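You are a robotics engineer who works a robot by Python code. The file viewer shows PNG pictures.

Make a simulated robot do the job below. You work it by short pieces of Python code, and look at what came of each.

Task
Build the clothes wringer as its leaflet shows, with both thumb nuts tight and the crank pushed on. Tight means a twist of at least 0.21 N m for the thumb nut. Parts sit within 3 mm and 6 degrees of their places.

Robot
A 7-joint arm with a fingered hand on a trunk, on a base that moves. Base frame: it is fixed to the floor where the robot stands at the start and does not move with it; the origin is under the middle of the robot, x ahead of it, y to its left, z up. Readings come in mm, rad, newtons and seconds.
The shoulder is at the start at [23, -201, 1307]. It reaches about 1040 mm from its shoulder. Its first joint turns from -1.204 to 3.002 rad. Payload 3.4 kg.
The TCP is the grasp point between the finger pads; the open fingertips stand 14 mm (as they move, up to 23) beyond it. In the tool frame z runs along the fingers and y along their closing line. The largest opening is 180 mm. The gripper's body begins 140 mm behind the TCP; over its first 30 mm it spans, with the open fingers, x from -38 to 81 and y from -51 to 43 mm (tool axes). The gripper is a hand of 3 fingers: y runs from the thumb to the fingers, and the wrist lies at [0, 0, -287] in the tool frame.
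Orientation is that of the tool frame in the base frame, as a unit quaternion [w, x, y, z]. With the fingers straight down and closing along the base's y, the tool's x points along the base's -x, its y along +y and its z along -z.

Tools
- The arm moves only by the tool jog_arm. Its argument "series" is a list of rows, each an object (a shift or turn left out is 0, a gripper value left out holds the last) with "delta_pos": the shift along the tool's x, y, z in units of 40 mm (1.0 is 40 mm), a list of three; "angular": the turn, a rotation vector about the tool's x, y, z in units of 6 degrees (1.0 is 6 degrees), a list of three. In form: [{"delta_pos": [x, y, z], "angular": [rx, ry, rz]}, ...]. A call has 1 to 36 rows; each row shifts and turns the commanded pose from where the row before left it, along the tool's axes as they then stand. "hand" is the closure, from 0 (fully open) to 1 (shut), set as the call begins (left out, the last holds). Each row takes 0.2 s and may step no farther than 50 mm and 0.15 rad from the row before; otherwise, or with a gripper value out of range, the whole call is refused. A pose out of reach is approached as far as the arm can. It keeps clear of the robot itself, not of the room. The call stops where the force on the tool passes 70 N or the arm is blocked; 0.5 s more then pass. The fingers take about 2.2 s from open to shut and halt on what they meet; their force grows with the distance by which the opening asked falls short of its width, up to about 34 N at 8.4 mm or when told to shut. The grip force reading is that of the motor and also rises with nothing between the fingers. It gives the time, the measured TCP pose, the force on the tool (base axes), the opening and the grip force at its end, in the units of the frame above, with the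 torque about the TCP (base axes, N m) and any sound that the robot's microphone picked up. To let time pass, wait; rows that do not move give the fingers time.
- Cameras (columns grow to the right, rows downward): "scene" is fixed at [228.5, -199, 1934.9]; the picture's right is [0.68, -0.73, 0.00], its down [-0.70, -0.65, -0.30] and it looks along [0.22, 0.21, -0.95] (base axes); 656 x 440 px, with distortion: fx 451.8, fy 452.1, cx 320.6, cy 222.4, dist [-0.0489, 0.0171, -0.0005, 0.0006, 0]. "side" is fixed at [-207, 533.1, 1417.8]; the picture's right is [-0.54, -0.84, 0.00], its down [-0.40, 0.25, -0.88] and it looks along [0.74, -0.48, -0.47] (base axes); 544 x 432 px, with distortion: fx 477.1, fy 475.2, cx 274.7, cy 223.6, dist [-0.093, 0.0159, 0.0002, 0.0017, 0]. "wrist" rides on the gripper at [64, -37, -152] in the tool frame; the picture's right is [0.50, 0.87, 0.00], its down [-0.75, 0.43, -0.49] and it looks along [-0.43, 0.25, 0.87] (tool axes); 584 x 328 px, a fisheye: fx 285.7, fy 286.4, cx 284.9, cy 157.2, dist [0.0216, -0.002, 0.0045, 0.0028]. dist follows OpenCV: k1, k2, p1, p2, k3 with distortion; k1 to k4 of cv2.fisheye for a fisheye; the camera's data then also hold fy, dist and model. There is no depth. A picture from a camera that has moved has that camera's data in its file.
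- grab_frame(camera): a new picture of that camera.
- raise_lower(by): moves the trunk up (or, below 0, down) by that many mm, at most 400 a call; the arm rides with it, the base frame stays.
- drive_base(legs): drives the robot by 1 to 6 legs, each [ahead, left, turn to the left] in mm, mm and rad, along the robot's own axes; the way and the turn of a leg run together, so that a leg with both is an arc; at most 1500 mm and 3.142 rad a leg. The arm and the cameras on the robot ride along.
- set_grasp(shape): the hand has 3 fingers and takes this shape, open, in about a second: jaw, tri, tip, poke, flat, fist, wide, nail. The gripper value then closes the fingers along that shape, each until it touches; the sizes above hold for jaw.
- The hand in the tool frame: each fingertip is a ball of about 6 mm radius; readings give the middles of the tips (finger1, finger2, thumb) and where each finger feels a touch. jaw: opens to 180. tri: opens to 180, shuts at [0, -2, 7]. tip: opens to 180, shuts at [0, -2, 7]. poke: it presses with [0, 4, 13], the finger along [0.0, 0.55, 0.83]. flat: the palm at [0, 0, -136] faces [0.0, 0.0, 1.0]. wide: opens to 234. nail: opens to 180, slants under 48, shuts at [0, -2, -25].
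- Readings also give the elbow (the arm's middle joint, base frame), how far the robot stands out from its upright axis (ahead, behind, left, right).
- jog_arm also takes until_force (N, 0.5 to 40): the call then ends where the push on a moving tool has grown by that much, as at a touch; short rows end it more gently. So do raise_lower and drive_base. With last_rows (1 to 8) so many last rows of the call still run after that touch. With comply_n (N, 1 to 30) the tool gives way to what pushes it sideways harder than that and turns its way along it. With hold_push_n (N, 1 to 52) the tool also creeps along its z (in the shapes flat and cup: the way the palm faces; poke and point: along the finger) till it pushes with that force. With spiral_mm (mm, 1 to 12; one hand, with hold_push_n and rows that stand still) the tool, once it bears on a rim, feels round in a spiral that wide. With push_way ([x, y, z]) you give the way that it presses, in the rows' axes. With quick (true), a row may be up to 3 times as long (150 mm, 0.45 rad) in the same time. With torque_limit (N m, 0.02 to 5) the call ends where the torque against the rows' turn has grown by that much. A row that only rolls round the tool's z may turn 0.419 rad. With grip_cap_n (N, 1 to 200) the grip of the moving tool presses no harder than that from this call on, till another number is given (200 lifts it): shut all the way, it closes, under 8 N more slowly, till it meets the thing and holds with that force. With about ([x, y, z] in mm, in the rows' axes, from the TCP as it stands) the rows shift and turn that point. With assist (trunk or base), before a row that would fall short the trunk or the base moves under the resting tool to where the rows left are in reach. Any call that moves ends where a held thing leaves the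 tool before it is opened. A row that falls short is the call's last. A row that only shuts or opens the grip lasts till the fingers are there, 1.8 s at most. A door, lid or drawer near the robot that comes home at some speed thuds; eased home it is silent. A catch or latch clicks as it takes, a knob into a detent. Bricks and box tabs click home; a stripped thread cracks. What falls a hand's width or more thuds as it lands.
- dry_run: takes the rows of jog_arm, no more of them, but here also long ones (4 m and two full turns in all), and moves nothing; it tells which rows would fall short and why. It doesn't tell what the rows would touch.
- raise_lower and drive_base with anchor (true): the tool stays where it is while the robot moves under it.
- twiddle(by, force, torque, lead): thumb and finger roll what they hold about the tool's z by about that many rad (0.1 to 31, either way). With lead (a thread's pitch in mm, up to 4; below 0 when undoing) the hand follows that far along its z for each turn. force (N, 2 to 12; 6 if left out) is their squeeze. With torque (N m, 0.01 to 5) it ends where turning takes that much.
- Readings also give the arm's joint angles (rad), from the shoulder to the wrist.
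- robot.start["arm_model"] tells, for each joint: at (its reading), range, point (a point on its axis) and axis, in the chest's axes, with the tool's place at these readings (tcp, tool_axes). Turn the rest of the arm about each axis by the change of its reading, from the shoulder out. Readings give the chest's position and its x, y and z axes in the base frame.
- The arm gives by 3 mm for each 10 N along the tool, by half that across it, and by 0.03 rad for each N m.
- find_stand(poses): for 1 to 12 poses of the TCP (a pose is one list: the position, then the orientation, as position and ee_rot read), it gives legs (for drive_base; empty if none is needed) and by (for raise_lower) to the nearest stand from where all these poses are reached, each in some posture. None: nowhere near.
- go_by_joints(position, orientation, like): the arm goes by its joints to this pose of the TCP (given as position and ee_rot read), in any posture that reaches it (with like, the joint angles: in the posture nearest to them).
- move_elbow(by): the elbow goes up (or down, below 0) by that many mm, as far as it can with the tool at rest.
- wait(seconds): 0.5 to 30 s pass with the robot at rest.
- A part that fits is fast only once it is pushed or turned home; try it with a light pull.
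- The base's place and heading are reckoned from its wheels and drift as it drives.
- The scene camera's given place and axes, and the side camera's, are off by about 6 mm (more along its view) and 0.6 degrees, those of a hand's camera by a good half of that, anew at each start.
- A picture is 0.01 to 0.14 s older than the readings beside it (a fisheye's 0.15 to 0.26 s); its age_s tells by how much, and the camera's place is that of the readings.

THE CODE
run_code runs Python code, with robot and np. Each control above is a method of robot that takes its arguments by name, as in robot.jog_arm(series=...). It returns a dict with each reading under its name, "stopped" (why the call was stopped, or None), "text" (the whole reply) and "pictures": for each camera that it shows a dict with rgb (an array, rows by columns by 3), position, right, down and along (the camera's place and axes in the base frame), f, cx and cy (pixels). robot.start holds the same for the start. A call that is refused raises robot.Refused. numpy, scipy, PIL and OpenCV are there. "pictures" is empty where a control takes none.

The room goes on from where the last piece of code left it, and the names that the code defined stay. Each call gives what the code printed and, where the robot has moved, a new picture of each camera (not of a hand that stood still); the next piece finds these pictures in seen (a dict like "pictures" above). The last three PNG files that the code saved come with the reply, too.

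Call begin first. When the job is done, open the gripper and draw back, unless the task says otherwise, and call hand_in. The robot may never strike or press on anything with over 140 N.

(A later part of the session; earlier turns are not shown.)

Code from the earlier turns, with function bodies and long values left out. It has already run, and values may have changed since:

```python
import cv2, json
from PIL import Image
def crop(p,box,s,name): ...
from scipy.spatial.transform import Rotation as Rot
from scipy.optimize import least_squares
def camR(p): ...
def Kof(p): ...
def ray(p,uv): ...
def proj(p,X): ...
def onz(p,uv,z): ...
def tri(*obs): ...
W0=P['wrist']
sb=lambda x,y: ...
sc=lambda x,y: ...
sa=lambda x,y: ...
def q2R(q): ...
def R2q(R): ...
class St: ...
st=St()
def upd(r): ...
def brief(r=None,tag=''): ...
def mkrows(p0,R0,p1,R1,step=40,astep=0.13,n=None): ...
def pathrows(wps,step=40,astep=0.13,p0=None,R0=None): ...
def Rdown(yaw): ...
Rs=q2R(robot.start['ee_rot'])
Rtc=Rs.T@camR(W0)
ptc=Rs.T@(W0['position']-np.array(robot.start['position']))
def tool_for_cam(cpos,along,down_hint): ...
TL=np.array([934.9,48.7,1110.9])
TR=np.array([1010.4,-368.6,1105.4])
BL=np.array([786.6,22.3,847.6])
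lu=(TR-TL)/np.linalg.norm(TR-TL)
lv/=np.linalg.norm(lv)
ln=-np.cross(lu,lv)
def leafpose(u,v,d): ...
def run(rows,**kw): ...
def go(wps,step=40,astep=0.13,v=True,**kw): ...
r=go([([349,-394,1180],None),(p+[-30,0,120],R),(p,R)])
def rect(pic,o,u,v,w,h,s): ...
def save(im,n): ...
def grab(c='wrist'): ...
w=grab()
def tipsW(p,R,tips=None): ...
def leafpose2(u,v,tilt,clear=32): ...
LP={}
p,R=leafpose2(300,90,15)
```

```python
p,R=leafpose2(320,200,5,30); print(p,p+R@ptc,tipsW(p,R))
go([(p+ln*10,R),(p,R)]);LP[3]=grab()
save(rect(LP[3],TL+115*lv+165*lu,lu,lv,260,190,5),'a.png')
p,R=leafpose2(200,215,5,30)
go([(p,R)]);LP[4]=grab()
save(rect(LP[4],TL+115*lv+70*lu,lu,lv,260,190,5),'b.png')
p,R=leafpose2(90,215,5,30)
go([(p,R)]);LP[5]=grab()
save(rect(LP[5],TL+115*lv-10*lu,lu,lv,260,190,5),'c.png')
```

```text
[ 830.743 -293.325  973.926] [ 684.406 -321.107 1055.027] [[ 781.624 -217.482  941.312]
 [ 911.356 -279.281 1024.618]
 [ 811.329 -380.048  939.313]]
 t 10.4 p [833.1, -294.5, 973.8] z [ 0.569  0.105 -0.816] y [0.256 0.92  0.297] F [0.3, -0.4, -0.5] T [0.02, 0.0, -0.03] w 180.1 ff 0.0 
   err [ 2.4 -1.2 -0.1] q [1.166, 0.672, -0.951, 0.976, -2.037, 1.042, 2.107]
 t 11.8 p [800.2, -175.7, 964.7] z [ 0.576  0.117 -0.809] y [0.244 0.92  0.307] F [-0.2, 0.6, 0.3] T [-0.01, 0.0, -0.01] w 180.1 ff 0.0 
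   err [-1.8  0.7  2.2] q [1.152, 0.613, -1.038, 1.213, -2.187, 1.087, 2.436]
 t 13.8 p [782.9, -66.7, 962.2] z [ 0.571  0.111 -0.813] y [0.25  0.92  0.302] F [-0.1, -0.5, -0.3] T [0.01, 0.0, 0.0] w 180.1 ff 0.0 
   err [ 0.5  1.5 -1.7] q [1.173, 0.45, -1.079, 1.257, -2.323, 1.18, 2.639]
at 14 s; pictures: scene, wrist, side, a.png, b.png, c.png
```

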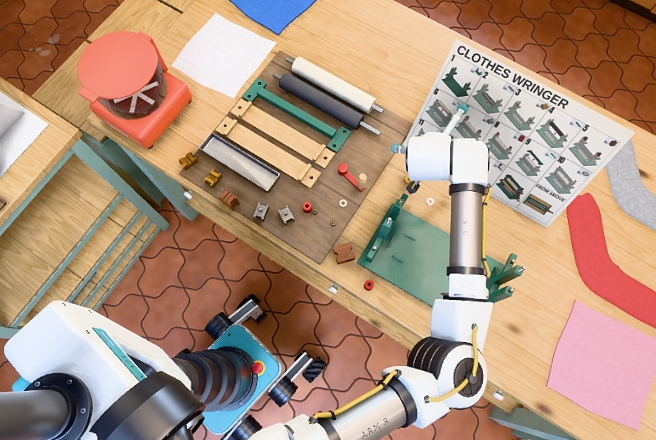

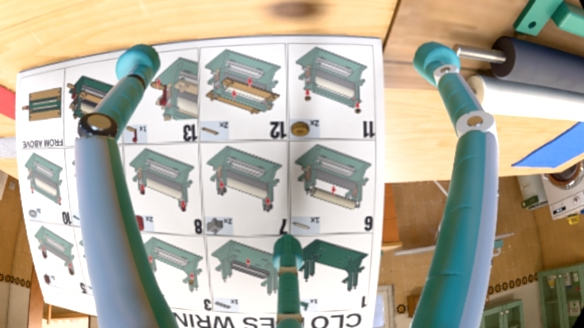

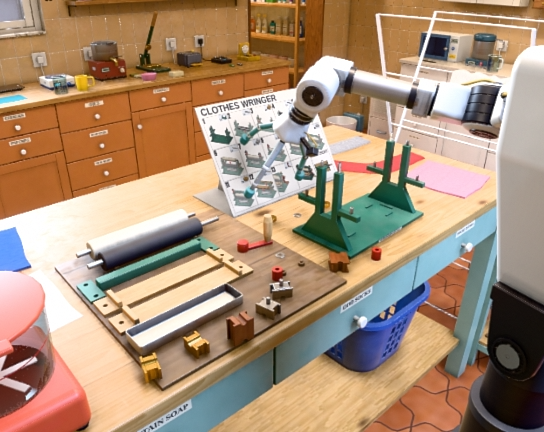

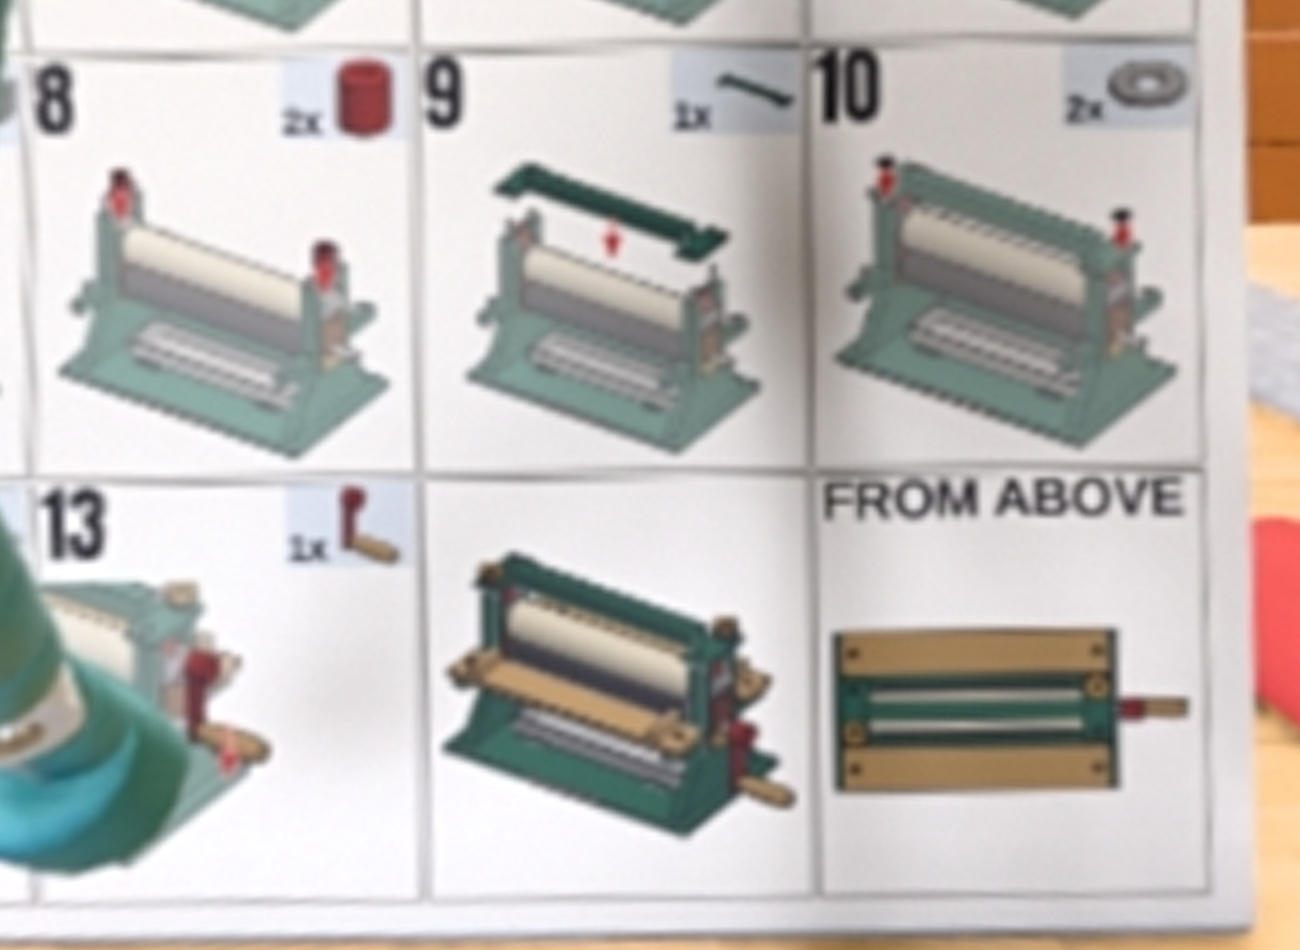

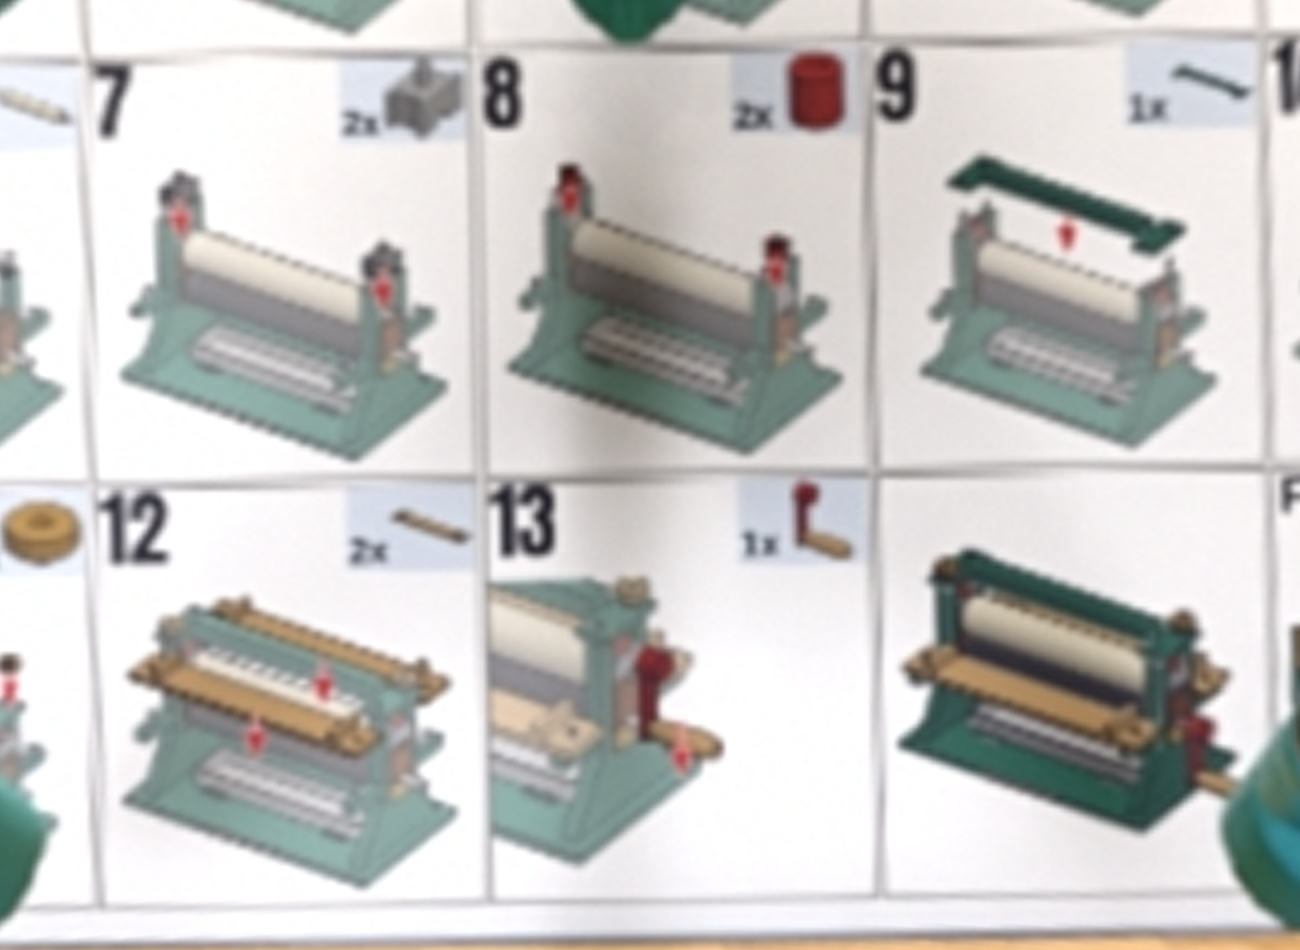

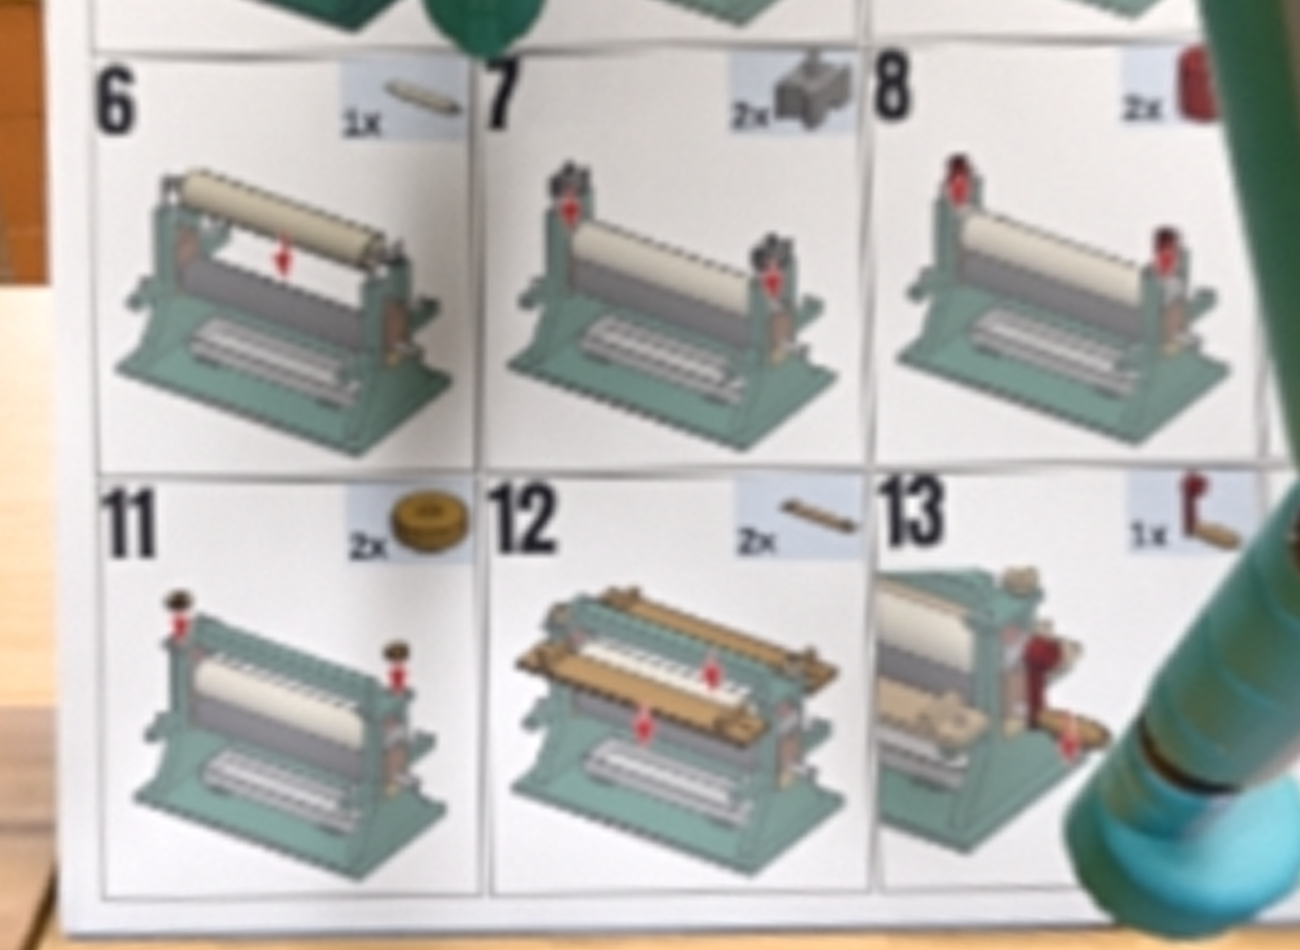

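```python
go([(st.p+[-50,0,170],None),([640,-150,1130],Rdown(0))])
for i in range(3):
    upd(robot.jog_arm(series=[{}]));print(st.r['position'],st.r['ee_rot'])
for i in range(3):
    go([([640,-150,1130],Rdown(0))]);print(st.r['ee_rot'])
print(st.r['pictures']['wrist']['position'],st.r['pictures']['wrist']['along'],st.r['pictures']['wrist']['right'])
```

```text
t 17.3 p [639.7, -149.9, 1131.6] z [-0.002  0.004 -1.   ] y [0.    1.    0.004] F [0.3, 0.9, 0.1] T [-0.01, 0.01, -0.04] w 180.1 ff 0.1 
   err [-0.3  0.1  1.6] q [1.539, 0.508, -1.157, 1.14, -1.777, 1.906, 2.159]
[639.7, -150.0, 1131.5] [-0.001, 0.001, 1.0, 0.002]
[639.6, -150.0, 1131.5] [-0.001, 0.001, 1.0, 0.002]
[639.6, -150.0, 1131.5] [-0.001, 0.001, 1.0, 0.002]
 t 19.1 p [639.7, -150.6, 1128.9] z [ 0.004 -0.    -1.   ] y [0.004 1.    0.   ] F [0.6, -0.3, -0.7] T [-0.02, 0.03, -0.01] w 180.1 ff 0.1 
   err [-0.3 -0.6 -1.1] q [1.58, 0.515, -1.215, 1.14, -1.735, 1.887, 2.168]
[0.002, 0.002, 1.0, 0.0]
 t 19.9 p [639.1, -150.9, 1130.7] z [-0.002 -0.006 -1.   ] y [-0.01   1.    -0.006] F [0.2, -0.1, 0.1] T [0.0, 0.01, 0.01] w 180.1 ff 0.0 
   err [-0.9 -0.9  0.7] q [1.632, 0.517, -1.286, 1.126, -1.677, 1.869, 2.161]
[-0.001, -0.005, 1.0, -0.003]
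 t 20.6 p [642.5, -148.2, 1128.1] z [ 0.002  0.002 -1.   ] y [-0.     1.     0.002] F [0.7, 0.4, -0.1] T [-0.03, -0.03, -0.03] w 180.1 ff 0.1 
   err [ 2.5  1.8 -1.9] q [1.609, 0.52, -1.283, 1.129, -1.688, 1.848, 2.169]
[0.001, 0.0, 1.0, 0.001]
Traceback (most recent call last):
  File "code7", line 7, in <module>
    print(st.r['pictures']['wrist']['position'],st.r['pictures']['wrist']['along'],st.r['pictures']['wrist']['right'])
          ~~~~~~~~~~~~~~~~^^^^^^^^^
KeyError: 'wrist'
at 21 s; pictures: scene, wrist, side
```

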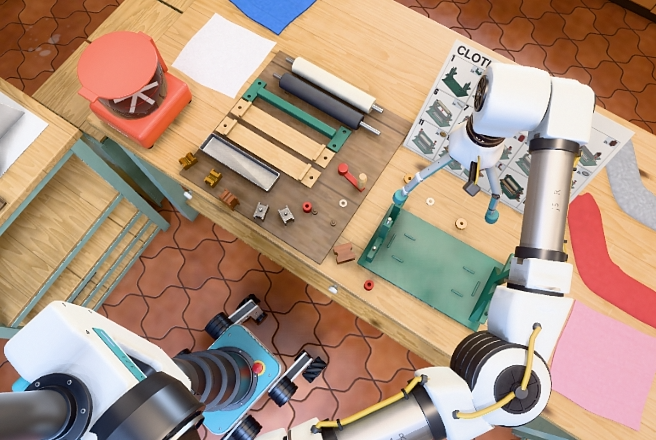

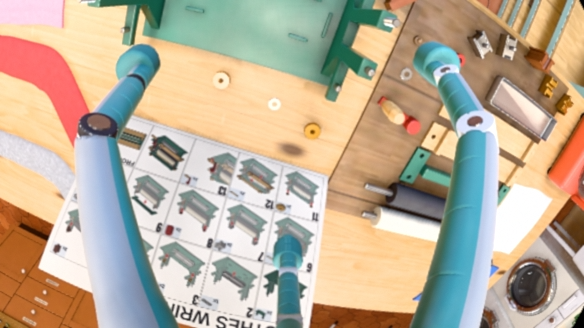

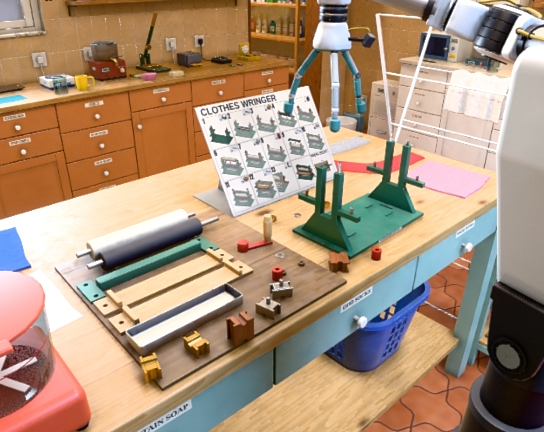

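```python
T=[]
def stepw(d,w=(0,0,0),n=1,extra=0,**kw):
    d=st.R.T@np.array(d,float)/n/40; w=st.R.T@np.array(w,float)/n/np.radians(6)
    return upd(robot.jog_arm(series=[{'delta_pos':[float(v) for v in d],'angular':[float(v) for v in w]}]*n+[{}]*extra,**kw))
p0=st.p.copy();R0=st.R.copy();c=np.zeros(3)
for d in [(1,0,0)]*4+[(-1,0,0)]*4+[(0,0,-1)]*3+[(0,0,3)]+[(0,.5,0)]*3+[(0,20,0),(0,-20,0),(0,0,20),(0,0,-20)]:
    stepw(d);c+=d
    print(d,(st.p-p0-c).round(1),Rot.from_matrix(st.R@R0.T).as_rotvec().round(3),st.r['joint angles'],st.r['chest position'],st.r['clock'])
    T.append((grab(),st.r))
```

```text
(1, 0, 0) [-0.7 -0.4 -0.5] [-0.    -0.     0.002] [1.595, 0.52, -1.286, 1.131, -1.691, 1.838, 2.166] [7.4, -5.0, 1313.4] 21.3
(1, 0, 0) [-0.6 -2.6  0.4] [-0.    -0.     0.002] [1.595, 0.52, -1.286, 1.127, -1.691, 1.836, 2.164] [7.6, -5.0, 1313.3] 21.9
(1, 0, 0) [-1.3 -0.4  1.5] [-0.    -0.     0.002] [1.597, 0.517, -1.286, 1.121, -1.693, 1.836, 2.159] [7.8, -5.0, 1313.3] 22.5
(1, 0, 0) [-2.2 -0.8  1. ] [-0.    -0.     0.002] [1.597, 0.517, -1.286, 1.121, -1.693, 1.836, 2.159] [7.7, -5.0, 1313.3] 23.2
(-1, 0, 0) [-1.8  0.   1.6] [-0.    -0.     0.002] [1.597, 0.517, -1.286, 1.122, -1.693, 1.836, 2.162] [7.7, -5.0, 1313.3] 23.6
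(-1, 0, 0) [-1.6 -0.9  0.4] [-0.    -0.     0.002] [1.597, 0.52, -1.286, 1.127, -1.691, 1.836, 2.164] [7.7, -5.1, 1313.3] 24.2
(-1, 0, 0) [-2.1 -0.4  1. ] [0. 0. 0.] [1.597, 0.522, -1.285, 1.134, -1.691, 1.838, 2.169] [7.7, -5.0, 1313.3] 24.8
(-1, 0, 0) [-2.9 -1.2  1.7] [-0.    -0.     0.002] [1.595, 0.525, -1.285, 1.138, -1.689, 1.838, 2.171] [7.6, -5.0, 1313.3] 25.4
(0, 0, -1) [-2.9 -1.2  2.5] [-0.    -0.     0.002] [1.595, 0.525, -1.285, 1.14, -1.689, 1.838, 2.171] [7.7, -5.0, 1313.3] 25.6
(0, 0, -1) [-0.6 -1.3  1.2] [-0.    -0.     0.002] [1.592, 0.525, -1.286, 1.138, -1.691, 1.836, 2.169] [7.6, -5.0, 1313.3] 26.4
(0, 0, -1) [-0.5 -1.5  2. ] [-0.    -0.     0.002] [1.592, 0.525, -1.286, 1.138, -1.691, 1.834, 2.169] [7.7, -5.0, 1313.3] 26.7
(0, 0, 3) [-0.4 -2.3  1.1] [-0.    -0.     0.002] [1.595, 0.524, -1.285, 1.136, -1.691, 1.838, 2.169] [7.6, -5.0, 1313.3] 27.3
(0, 0.5, 0) [-0.3 -2.8  1.3] [-0.    -0.     0.002] [1.595, 0.524, -1.285, 1.136, -1.691, 1.838, 2.169] [7.7, -5.0, 1313.3] 27.7
(0, 0.5, 0) [-0.9 -0.2  0.1] [-0.    -0.     0.002] [1.597, 0.52, -1.286, 1.134, -1.691, 1.838, 2.171] [7.7, -4.9, 1313.3] 28.4
(0, 0.5, 0) [-0.9 -0.7  0.2] [-0.    -0.     0.002] [1.597, 0.52, -1.286, 1.134, -1.691, 1.838, 2.171] [7.7, -5.1, 1313.3] 28.7
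(0, 20, 0) [-2.1 -1.   0. ] [0. 0. 0.] [1.581, 0.487, -1.293, 1.131, -1.696, 1.82, 2.199] [6.9, -4.7, 1323.6] 29.7
(0, -20, 0) [-1.4 -1.5  1.2] [ 0.002 -0.     0.002] [1.6, 0.522, -1.295, 1.136, -1.682, 1.833, 2.173] [8.7, -6.3, 1314.2] 30.4
(0, 0, 20) [-2.  -0.7  1.1] [-0.    -0.     0.002] [1.677, 0.517, -1.356, 1.11, -1.618, 1.838, 2.168] [7.7, -4.8, 1305.8] 31.2
(0, 0, -20) [-1.3 -1.4  0.8] [0. 0. 0.] [1.649, 0.525, -1.365, 1.131, -1.627, 1.81, 2.176] [7.6, -5.1, 1305.8] 32.0
at 32 s; pictures: scene, wrist, side
```

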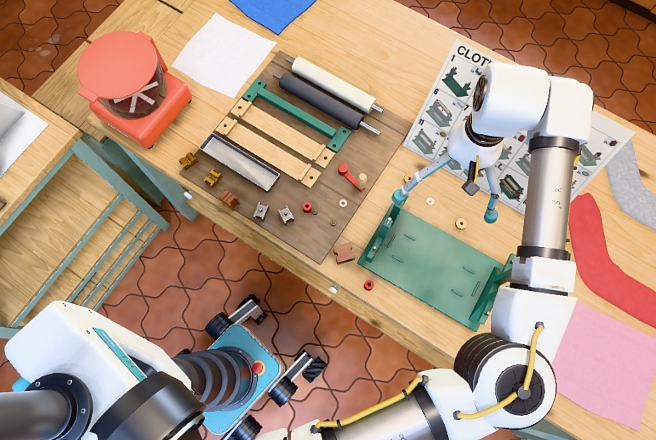

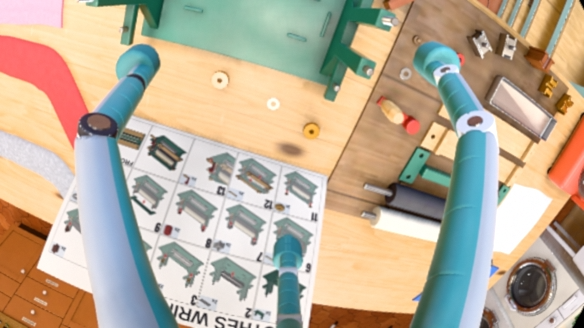

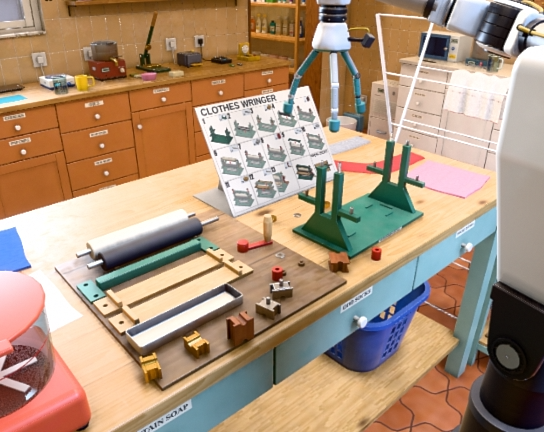

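```python
g0=cv2.cvtColor(T[0][0]['rgb'],cv2.COLOR_RGB2GRAY)
m=np.zeros_like(g0);m[10:320,170:400]=255;m[225:,265:312]=0;m[:100,320:400]=0
pts=cv2.goodFeaturesToTrack(g0,300,0.01,5,mask=m).reshape(-1,2)
pic0=T[0][0]
d=ray(pic0,pts);o=pic0['position']
t1=(843-o[2])/d[:,2]; t2=((TL-o)@ln)/(d@ln); t2[t2<0]=1e9
X=o+d*np.minimum(t1,t2)[:,None]
def movecam(pic,x):
    q=dict(pic);Rm=Rot.from_rotvec(x[3:]).as_matrix()@camR(pic)
    q['position']=pic['position']+x[:3];q['right'],q['down'],q['along']=Rm.T;return q
cs=np.cumsum([(1,0,0)]*4+[(-1,0,0)]*4+[(0,0,-1)]*3+[(0,0,3)]+[(0,.5,0)]*3+[(0,20,0),(0,-20,0),(0,0,20),(0,0,-20)],axis=0)
for (pic,r),c in zip(T,cs):
    g=cv2.cvtColor(pic['rgb'],cv2.COLOR_RGB2GRAY)
    p1,s,e=cv2.calcOpticalFlowPyrLK(g0,g,pts.astype(np.float32),None,winSize=(15,15),maxLevel=3)
    ok=s.ravel()>0
    f=least_squares(lambda x:(proj(movecam(pic0,x),X[ok])-p1[ok]).ravel(),np.zeros(6),loss='soft_l1',f_scale=0.2,x_scale=[1,1,1,.002,.002,.002])
    x=f.x; dt=x[:3]+np.cross(x[3:],np.array(T[0][1]['position'])-pic0['position'])
    print('cmd',c-cs[0],'read',(np.array(r['position'])-T[0][1]['position']).round(1),'camread',(pic['position']-pic0['position']).round(1),'vis',dt.round(2),x[3:].round(4))
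```

```text
cmd [0. 0. 0.] read [0. 0. 0.] camread [0. 0. 0.] vis [0. 0. 0.] [0. 0. 0.]
cmd [1. 0. 0.] read [ 1.1 -2.2  0.9] camread [ 1.7 -0.8 -1.1] vis [-0.65 -0.57 -1.72] [ 0.001 -0.003  0.   ]
cmd [2. 0. 0.] read [1.4 0.  2. ] camread [ 4.4 -0.3  0. ] vis [ 0.84 -1.17 -0.68] [ 0.001 -0.003  0.001]
cmd [3. 0. 0.] read [ 1.5 -0.4  1.5] camread [ 4.4 -0.7 -0.4] vis [ 1.09 -0.73 -1.42] [ 0.001 -0.004  0.001]
cmd [2. 0. 0.] read [0.9 0.4 2.1] camread [ 3.6  0.1 -1.3] vis [ 2.33 -0.91 -1.19] [ 0.    -0.002 -0.   ]
cmd [1. 0. 0.] read [ 0.1 -0.5  0.9] camread [ 2.9 -0.7 -0.4] vis [ 1.61  0.34 -0.2 ] [-0.001  0.    -0.001]
cmd [0. 0. 0.] read [-1.4  0.   1.5] camread [ 0.1 -0.9 -2. ] vis [ 0.66 -0.23 -0.58] [ 0.     0.    -0.001]
cmd [-1.  0.  0.] read [-3.2 -0.8  2.2] camread [ 0.7 -0.2 -1.6] vis [-0.38 -0.06  0.07] [ 0.     0.001 -0.001]
cmd [-1.  0. -1.] read [-3.2 -0.8  2. ] camread [ 0.7 -0.2 -1.8] vis [-1.59 -0.72 -0.32] [ 0.    -0.001 -0.   ]
cmd [-1.  0. -2.] read [-0.9 -0.9 -0.3] camread [ 0.5  0.1 -2.8] vis [-2.04 -0.59 -2.11] [ 0.001 -0.002 -0.   ]
cmd [-1.  0. -3.] read [-0.8 -1.1 -0.5] camread [ 0.7  0.  -3. ] vis [-1.98 -0.91 -2.96] [-0.001 -0.003 -0.001]
cmd [-1.  0.  0.] read [-0.7 -1.9  1.6] camread [ 1.6 -1.1 -0.2] vis [-1.08 -0.52 -2.19] [-0.    -0.001 -0.001]
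cmd [-1.   0.5  0. ] read [-0.6 -1.9  1.8] camread [ 1.7 -1.1  0. ] vis [-1.87 -1.15 -1.24] [ 0.002 -0.004  0.001]
cmd [-1.  1.  0.] read [-1.2  1.2  0.6] camread [ 1.4  2.1 -0.3] vis [-1.32 -0.25 -0.48] [ 0.001 -0.002 -0.   ]
cmd [-1.   1.5  0. ] read [-1.2  1.2  0.7] camread [ 1.4  2.  -0.3] vis [-0.64  1.8   0.05] [-0.001  0.001 -0.001]
cmd [-1.  21.5  0. ] read [-2.4 20.9  0.5] camread [-0.2 21.5 -1.7] vis [-0.49 23.33 -0.23] [-0.002  0.002 -0.001]
cmd [-1.   1.5  0. ] read [-1.7  0.4  1.7] camread [ 0.6  0.9 -1.5] vis [-1.05  2.16 -1.06] [ 0.002 -0.001 -0.   ]
cmd [-1.   1.5 20. ] read [-2.3  1.2 21.6] camread [ 0.2  0.6 20. ] vis [-0.97  2.14 16.05] [-0.002  0.     0.   ]
cmd [-1.   1.5  0. ] read [-1.6  0.5  1.3] camread [1.1 2.6 0. ] vis [-0.36  2.09  0.31] [-0.002  0.002 -0.001]
at 32 s; pictures: none, as the robot has not moved
```

```python
AM=robot.start['arm_model']
def fk(q,cp,ca):
    R=np.array(AM['tool_axes']).T; p=np.array(AM['tcp'],float)
    for i in range(6,-1,-1):
        a=np.array(AM['axis'][i]);a=a/np.linalg.norm(a);o=np.array(AM['point'][i])
        Ri=Rot.from_rotvec(a*(q[i]-AM['at'][i])).as_matrix(); p=o+Ri@(p-o);R=Ri@R
    C=np.array(ca).T
    return np.array(cp)+C@p,C@R
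def fkr(r):
    q=np.round(np.degrees(r['joint angles']),1)
    return fk(np.radians(q),r['chest position'],r['chest axes'])
pf0,Rf0=fkr(T[0][1]);print(pf0,T[0][1]['position'])
E={'cmd':[],'cam':[],'read':[],'fk':[]}
for (pic,r),c in list(zip(T,cs))[:15]:
    g=cv2.cvtColor(pic['rgb'],cv2.COLOR_RGB2GRAY)
    p1,s,e=cv2.calcOpticalFlowPyrLK(g0,g,pts.astype(np.float32),None,winSize=(21,21),maxLevel=2)
    ok=s.ravel()>0
    md=lambda q:np.median(p1[ok]-proj(q,X[ok]),axis=0)
    pf,Rf=fkr(r);w=Rot.from_matrix(Rf@Rf0.T).as_rotvec()
    a=md(movecam(pic0,np.r_[c-cs[0],0,0,0]));b=md(pic);d_=md(movecam(pic0,np.r_[np.array(r['position'])-T[0][1]['position'],0,0,0]))
    f_=md(movecam(pic0,np.r_[pf+Rf@ptc-pf0-Rf0@ptc,w]))
    for k,v in zip(E,(a,b,d_,f_)):E[k].append(v)
    print(c-cs[0],'fk',(pf-pf0).round(1),w.round(4),'| px res cmd',a.round(2),'cam',b.round(2),'read',d_.round(2),'fk',f_.round(2),pic['along'])
for k in E: print(k,np.std(E[k],axis=0))
```

```text
[ 640.222 -142.401 1130.271] [642.8, -148.6, 1127.6]
[0. 0. 0.] fk [0. 0. 0.] [-0.  0. -0.] | px res cmd [ 0. -0.] cam [ 0. -0.] read [ 0. -0.] fk [-0. -0.] [ 0.429  0.245 -0.869]
[1. 0. 0.] fk [ 1.1 -0.6 -0.3] [ 0.002 -0.    -0.002] | px res cmd [-0.13  0.92] cam [0.08 0.22] read [-1.5   0.78] fk [-0.56  0.83] [ 0.427  0.247 -0.87 ]
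[2. 0. 0.] fk [ 2.9 -0.4  0.3] [ 0.001 -0.001 -0.   ] | px res cmd [0.25 0.34] cam [0.17 1.41] read [0.24 0.96] fk [-0.23  1.  ] [ 0.429  0.248 -0.869]
[3. 0. 0.] fk [ 2.8 -0.4  0.4] [ 0.001 -0.001 -0.   ] | px res cmd [-0.13  0.66] cam [-0.23  1.14] read [-0.09  0.59] fk [-0.32  0.99] [ 0.429  0.248 -0.869]
[2. 0. 0.] fk [2.5 0.1 0.5] [ 0.001 -0.002 -0.002] | px res cmd [0.59 0.3 ] cam [0.2 0.7] read [0.95 0.72] fk [0.15 1.05] [ 0.43   0.245 -0.869]
[1. 0. 0.] fk [ 1.6 -0.6  0.7] [ 0.002 -0.002 -0.002] | px res cmd [ 0.12 -0.16] cam [-0.04 -0.18] read [-0.03 -0.28] fk [-0.65  0.64] [ 0.427  0.246 -0.87 ]
[0. 0. 0.] fk [0.3 0.  1.6] [ 0.001 -0.003 -0.002] | px res cmd [0.36 0.09] cam [ 1.   -0.37] read [0.59 0.08] fk [-0.2   1.39] [ 0.429  0.249 -0.868]
[-1.  0.  0.] fk [-0.8 -1.   0.7] [ 0.002 -0.001 -0.003] | px res cmd [ 0.25 -0.09] cam [0.48 0.08] read [ 0.15 -0.36] fk [-0.82  0.32] [ 0.429  0.247 -0.869]
[-1.  0. -1.] fk [-1.  -0.6  0.8] [ 0.002 -0.002 -0.002] | px res cmd [ 0.42 -0.08] cam [0.64 0.41] read [ 0.28 -0.  ] fk [-0.21  0.9 ] [ 0.429  0.247 -0.869]
[-1.  0. -2.] fk [-0.9 -1.4 -2.2] [ 0.     0.001 -0.002] | px res cmd [0.14 0.18] cam [0.1  0.42] read [-0.53  0.68] fk [-0.9  -0.33] [ 0.429  0.246 -0.869]
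[-1.  0. -3.] fk [-0.4 -1.1 -2.2] [ 0.001 -0.001 -0.002] | px res cmd [0.55 0.1 ] cam [0.32 0.69] read [-0.31  0.93] fk [-0.55  0.59] [ 0.429  0.246 -0.869]
[-1.  0.  0.] fk [-0.3 -0.7  0.6] [ 0.001 -0.002 -0.002] | px res cmd [0.3  0.94] cam [-0.29  1.5 ] read [-1.02  1.21] fk [-0.72  1.66] [ 0.428  0.247 -0.869]
[-1.   0.5  0. ] fk [-0.2 -0.7  0.5] [ 0.001 -0.002 -0.002] | px res cmd [0.63 0.36] cam [-0.28  0.83] read [-0.97  0.66] fk [-0.62  0.95] [ 0.428  0.247 -0.87 ]
[-1.  1.  0.] fk [0.  0.9 1. ] [-0.001 -0.002 -0.002] | px res cmd [0.68 0.18] cam [1.18 0.97] read [0.8 0.4] fk [-0.2   1.27] [ 0.428  0.246 -0.87 ]
[-1.   1.5  0. ] fk [0.  0.6 0.9] [-0.    -0.002 -0.002] | px res cmd [ 0.04 -0.03] cam [0.2  0.62] read [-0.14  0.08] fk [-1.26  0.86] [ 0.428  0.246 -0.87 ]
cmd [0.258 0.337]
cam [0.42  0.537]
read [0.66  0.464]
fk [0.363 0.497]
at 32 s; pictures: none, as the robot has not moved
```

```python
def skew(v): return np.array([[0,-v[2],v[1]],[v[2],0,-v[0]],[-v[1],v[0],0]])
rv=lambda R:Rot.from_matrix(R).as_rotvec()
ex=lambda w:Rot.from_rotvec(w).as_matrix()
st.pe=st.p+np.array([0,0.3,0]);st.Re=Rdown(0);st.P=np.diag([1,1,1,.003**2,.003**2,.003**2]);st.lastq=None;st.lastp=None
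def defl(F,R):
    f=R.T@np.array(F,float); return R@(f*np.array([.15,.15,.3]))
def kf_meas(r,force=False):
    p=np.array(r['position']);R=q2R(r['ee_rot']);F=np.array(r['contact_force']);Tq=np.array(r['wrist_torque'])
    nF=np.linalg.norm(F)
    H=[];z=[];v=[]
    if force or st.lastp is None or np.linalg.norm(p-st.lastp)>0.9:
        d=defl(F,R) if nF>2.5 else np.zeros(3)
        H.append(np.eye(6)[:3]);z.append(p-d-st.pe);v+=[0.8**2+(0.04*nF)**2]*3;st.lastp=p
    if st.lastq is None or np.linalg.norm(rv(R@st.lastq.T))>0.0035:
        H.append(np.eye(6)[3:]);z.append(rv(R@st.Re.T));v+=[0.004**2+(0.03*np.linalg.norm(Tq))**2]*3;st.lastq=R
    if H:
        H=np.vstack(H);z=np.concatenate(z);S=H@st.P@H.T+np.diag(v)
        if len(z)==6 or H[0,0]==1:
            if np.linalg.norm(z[:3])>4.5+3*np.sqrt(st.P[0,0]): print('   !! position jump',z[:3].round(1)); st.P[:3,:3]+=np.eye(3)*100;S=H@st.P@H.T+np.diag(v)
        if H[-1,5]==1 and np.linalg.norm(z[-3:])>0.025+3*np.sqrt(v[-1]): print('   !! rot jump',z[-3:].round(3)); st.P[3:,3:]+=np.eye(3)*.1**2;S=H@st.P@H.T+np.diag(v)
        K=st.P@H.T@np.linalg.inv(S);x=K@z;st.P=(np.eye(6)-K@H)@st.P
        st.pe=st.pe+x[:3];st.Re=ex(x[3:])@st.Re
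def jog(rows,**kw):
    r=upd(robot.jog_arm(series=rows,**kw))
    p=st.pe.copy();R=st.Re.copy();L=0;A=0
    ab=np.array(kw.get('about',[0,0,0]),float)
    for row in rows:
        d=np.array(row.get('delta_pos',[0,0,0]))*40;w=np.array(row.get('angular',[0,0,0]))*np.radians(6)
        p=p+R@(d+ab);R=R@ex(w);p=p-R@ab;L+=np.linalg.norm(d);A+=np.linalg.norm(w)
    Fm=np.eye(6);Fm[:3,3:]=-skew(p-st.pe)
    st.P=Fm@st.P@Fm.T+np.diag([0.1**2+(0.0015*L)**2+(0.4*A)**2]*3+[0.0002**2+(3e-6*L)**2+(0.0015*A)**2]*3)
    dp=p-st.pe
    st.pe,st.Re=p,R
    odd=any(k in kw for k in('hold_push_n','comply_n','spiral_mm'))
    if r['stopped'] or odd:
        u=dp/max(np.linalg.norm(dp),1e-6)
        st.P[:3,:3]+=np.outer(u,u)*1e4+np.eye(3)*(0.5 if not odd else 4)
        if 'hold_push_n' in kw:
            u=R@np.array(kw.get('push_way',[0,0,1.]));st.P[:3,:3]+=np.outer(u,u)*1e4
        if 'spiral_mm' in kw or 'comply_n' in kw: st.P[:3,:3]+=np.eye(3)*100
        st.P[3:,3:]+=np.eye(3)*(0.002**2+(A**2 if r['stopped'] else 0))
        if A>0.02: st.lastq=None
    kf_meas(r,force=bool(r['stopped'] or odd))
    return r
def other(r,big=False):
    upd(r);st.P+=np.diag([100. if big else .1]*3+[(.05 if big else .0005)**2]*3)
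    if big: st.lastq=None
    kf_meas(r,force=big);return r
def show(tag=''):
    r=st.r
    print(tag,'t',r['clock'],'est',st.pe.round(1),'read',r['position'],'F',r['contact_force'],'T',r['wrist_torque'],'w',r['width'],'ff',r['finger_force'],('STOP:'+str(r['stopped'])) if r['stopped'] else '')
    for l in r['text'].split('\n'):
        if any(k in l.lower() for k in('sound','heard','click','thud','short','touch','slid','felt','left the')) and not l.startswith('trunk'): print('    >',l)
def go(wps,step=40,astep=0.13,v=True,tail=0,**kw):
    if not isinstance(wps,list): wps=[wps]
    rows=pathrows(wps,step,astep,st.pe,st.Re)+[{}]*tail
    for i in range(0,len(rows),36):
        r=jog(rows[i:i+36],**kw)
        if r['stopped']: break
    if v or r['stopped']: show()
    return r
def dry(wps):
    rows=pathrows(wps,150,0.5,st.pe,st.Re); t=robot.dry_run(series=rows)['text']; return t
V=[]
def snap(n=2,tag=''):
    ps=[grab() for i in range(n)]
    pic=dict(ps[-1]);pic['rgb']=np.mean([p['rgb'].astype(np.float32) for p in ps],axis=0).round().astype(np.uint8)
    pic['rawpos']=pic['position'];pic['rawR']=camR(pic);pic['pe']=st.pe.copy();pic['Re']=st.Re.copy();pic['r']={k:v for k,v in st.r.items() if k!='pictures'};pic['tag']=tag
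    F=np.array(st.r['contact_force'])
    if np.linalg.norm(F)>2.5: pic['pe']=pic['pe']+defl(F,st.Re)
    setcam(pic);V.append(pic);return pic
def setcam(pic):
    pic['position']=pic['pe']+pic['Re']@ptc;pic['right'],pic['down'],pic['along']=(pic['Re']@Rtc).T
ptc=np.array([64,-37,-152.])
def look(target,dist,yaw,tilt=0,v=False):
    # tool yawed; tilt 0 = camera looks straight down, 29.5 = tool straight down
    R=Rdown(yaw);Rc=R@Rtc;ax=Rc[:,0]
    R=ex(ax*np.radians(tilt-29.5)*(-1))@R
    a=(R@Rtc)[:,2]
    c=np.array(target,float)-a*dist
    return c-R@ptc,R
p,R=look([560,-240,900],380,0,0);print(p,(R@Rtc)[:,2],R[:,2])
p,R=look([560,-240,900],380,0,29.5);print(p,(R@Rtc)[:,2],R[:,2])
```

```text
[ 551.164 -245.882 1111.303] [-0.001  0.001 -1.   ] [-0.426 -0.247 -0.87 ]
[ 462.323 -297.359 1078.692] [ 0.425  0.248 -0.87 ] [ 0.  0. -1.]
at 32 s; pictures: none, as the robot has not moved
```

```python
def safelook(target,dist,yaw,tilt,zmin):
    while True:
        p,R=look(target,dist,yaw,tilt)
        if tipsW(p,R)[:,2].min()-8>=zmin: return p,R
        dist+=5
plan=[([640,-240,880],0,29.5),([560,-240,880],0,5),([560,-110,900],0,29.5),([560,-380,900],0,29.5),([560,-380,900],60,20),([560,-240,880],90,10),([600,-110,900],90,29.5),([560,-110,900],150,20),([600,-240,880],180,20),([560,-380,900],180,29.5)]
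wp=[safelook(t,300,y,ti,1085) for t,y,ti in plan]
for w in wp: print(w[0].round(0),w[1][:,2].round(2))
print(dry(wp))
```

```text
[ 521. -310. 1102.] [ 0.  0. -1.]
[ 532. -257. 1139.] [-0.36 -0.21 -0.91]
[ 452. -174. 1100.] [ 0.  0. -1.]
[ 452. -444. 1100.] [ 0.  0. -1.]
[ 561. -471. 1118.] [ 0.   -0.17 -0.99]
[ 589. -288. 1135.] [ 0.17 -0.29 -0.94]
[ 664. -218. 1100.] [ 0.  0. -1.]
[ 651. -109. 1118.] [ 0.17  0.   -0.99]
[ 684. -190. 1117.] [ 0.14  0.08 -0.99]
[ 668. -316. 1100.] [ 0.  0. -1.]
every row is in reach
fingertips at the last pose, as now bent (base frame): [[750.0, -365.0, 1093.0], [584.0, -364.0, 1093.0], [668.0, -220.0, 1094.0]]
at 32 s; pictures: scene, wrist, side
```

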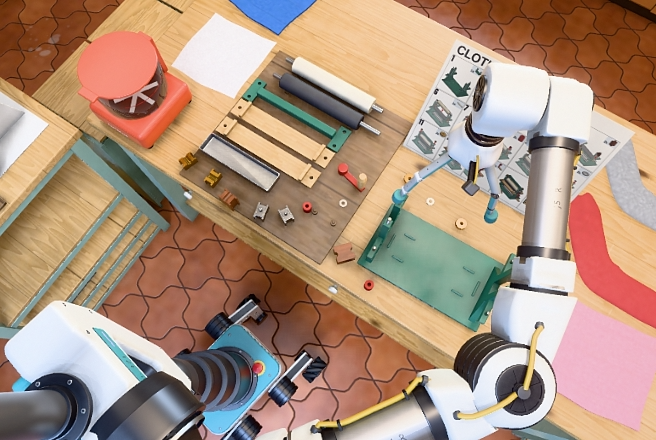

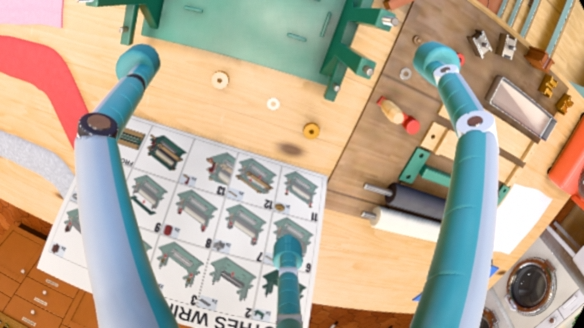

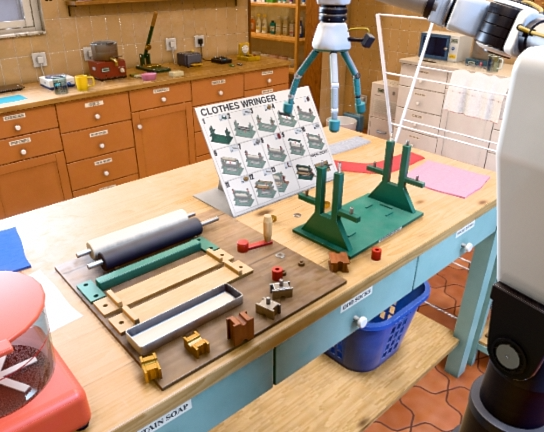

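```python
FX=[]
for w in wp:
    go([w]);snap(3);print('    rot res',rv(st.R@st.Re.T).round(3),st.r['joint angles'])
    FX.append((grab('scene'),grab('side'),st.pe.copy(),st.Re.copy()))
def sheet(ims,cols,name,s=1):
    ims=[cv2.resize(i,None,fx=s,fy=s,interpolation=cv2.INTER_CUBIC) if s!=1 else i for i in ims]
    h=max(i.shape[0] for i in ims);w=max(i.shape[1] for i in ims);rows=-(-len(ims)//cols)
    o=np.zeros((rows*h,cols*w,3),np.uint8)
    for k,i in enumerate(ims): o[k//cols*h:k//cols*h+i.shape[0],k%cols*w:k%cols*w+i.shape[1]]=i
    save(o,name)
sheet([v['rgb'] for v in V[:6]],2,'a.png',1.25);sheet([v['rgb'] for v in V[6:]],2,'b.png',1.25)
```

```text
t 33.8 est [ 520.8 -308.4 1101.2] read [520.7, -307.6, 1100.8] F [-0.2, 0.0, 0.2] T [0.0, 0.02, 0.01] w 180.1 ff 0.1 
    rot res [ 0.001 -0.001  0.002] [1.56, 1.038, -1.316, 1.618, -1.578, 1.803, 2.147]
 t 35.2 est [ 530.7 -257.9 1140. ] read [529.4, -258.8, 1140.8] F [-0.2, -0.3, 0.5] T [-0.03, 0.01, 0.01] w 180.1 ff 0.1 
    rot res [-0.002  0.003 -0.005] [1.841, 0.637, -1.787, 1.19, -1.354, 2.025, 2.112]
 t 36.6 est [ 452.1 -173.4 1101. ] read [452.8, -173.1, 1101.9] F [-0.6, 0.3, 0.2] T [0.03, -0.01, 0.02] w 180.1 ff 0.0 
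    rot res [-0.     0.001  0.002] [1.943, 0.888, -1.826, 1.887, -1.351, 1.531, 2.536]
 t 38.7 est [ 452.4 -443.5 1099.2] read [453.1, -443.4, 1098.1] F [0.6, -0.2, -0.1] T [0.03, -0.01, 0.0] w 180.1 ff 0.0 
    rot res [0.004 0.002 0.001] [1.93, 1.375, -1.787, 1.676, -1.491, 1.691, 1.866]
 t 41.1 est [ 560.3 -471.3 1118.6] read [559.8, -471.8, 1119.0] F [-0.4, 0.0, 0.2] T [-0.03, -0.01, 0.0] w 180.1 ff 0.1 
    rot res [ 0.002  0.002 -0.004] [1.892, 1.094, -1.751, 1.323, -1.625, 1.735, 0.73]
 t 42.6 est [ 588.4 -287.8 1136.1] read [588.1, -287.5, 1136.8] F [0.2, 1.5, -0.4] T [-0.04, -0.02, 0.0] w 180.1 ff 0.1 
    rot res [-0.001 -0.004 -0.002] [1.939, 0.822, -1.773, 1.578, -1.674, 1.695, 0.709]
 t 43.8 est [ 663.6 -218.1 1100.3] read [663.8, -217.8, 1100.0] F [0.1, -0.3, -0.3] T [0.01, 0.0, -0.01] w 180.1 ff 0.0 
    rot res [ 0.002  0.002 -0.   ] [1.759, 0.607, -1.682, 1.044, -1.442, 1.635, 0.433]
 t 46.2 est [ 650.6 -109.5 1118. ] read [650.1, -110.1, 1117.5] F [0.1, -0.4, 0.5] T [-0.01, -0.01, -0.03] w 180.1 ff 0.0 
    rot res [-0.001 -0.001 -0.004] [1.803, 0.541, -1.662, 1.293, -1.515, 1.524, -0.293]
 t 47.8 est [ 684.4 -190.1 1117.2] read [685.1, -189.4, 1117.2] F [-0.2, 0.3, -0.1] T [0.0, 0.01, -0.03] w 180.1 ff 0.0 
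    rot res [-0.001  0.001 -0.004] [1.752, 0.646, -1.613, 1.141, -1.473, 1.517, -1.07]
 t 49.2 est [ 668.8 -316.6 1099.8] read [669.6, -317.1, 1098.7] F [0.2, 0.2, 0.2] T [0.03, 0.03, -0.03] w 180.1 ff 0.1 
    rot res [ 0.001 -0.    -0.001] [1.747, 0.721, -1.653, 0.967, -1.489, 1.662, -1.323]
at 49 s; pictures: scene, wrist, side, a.png, b.png
```

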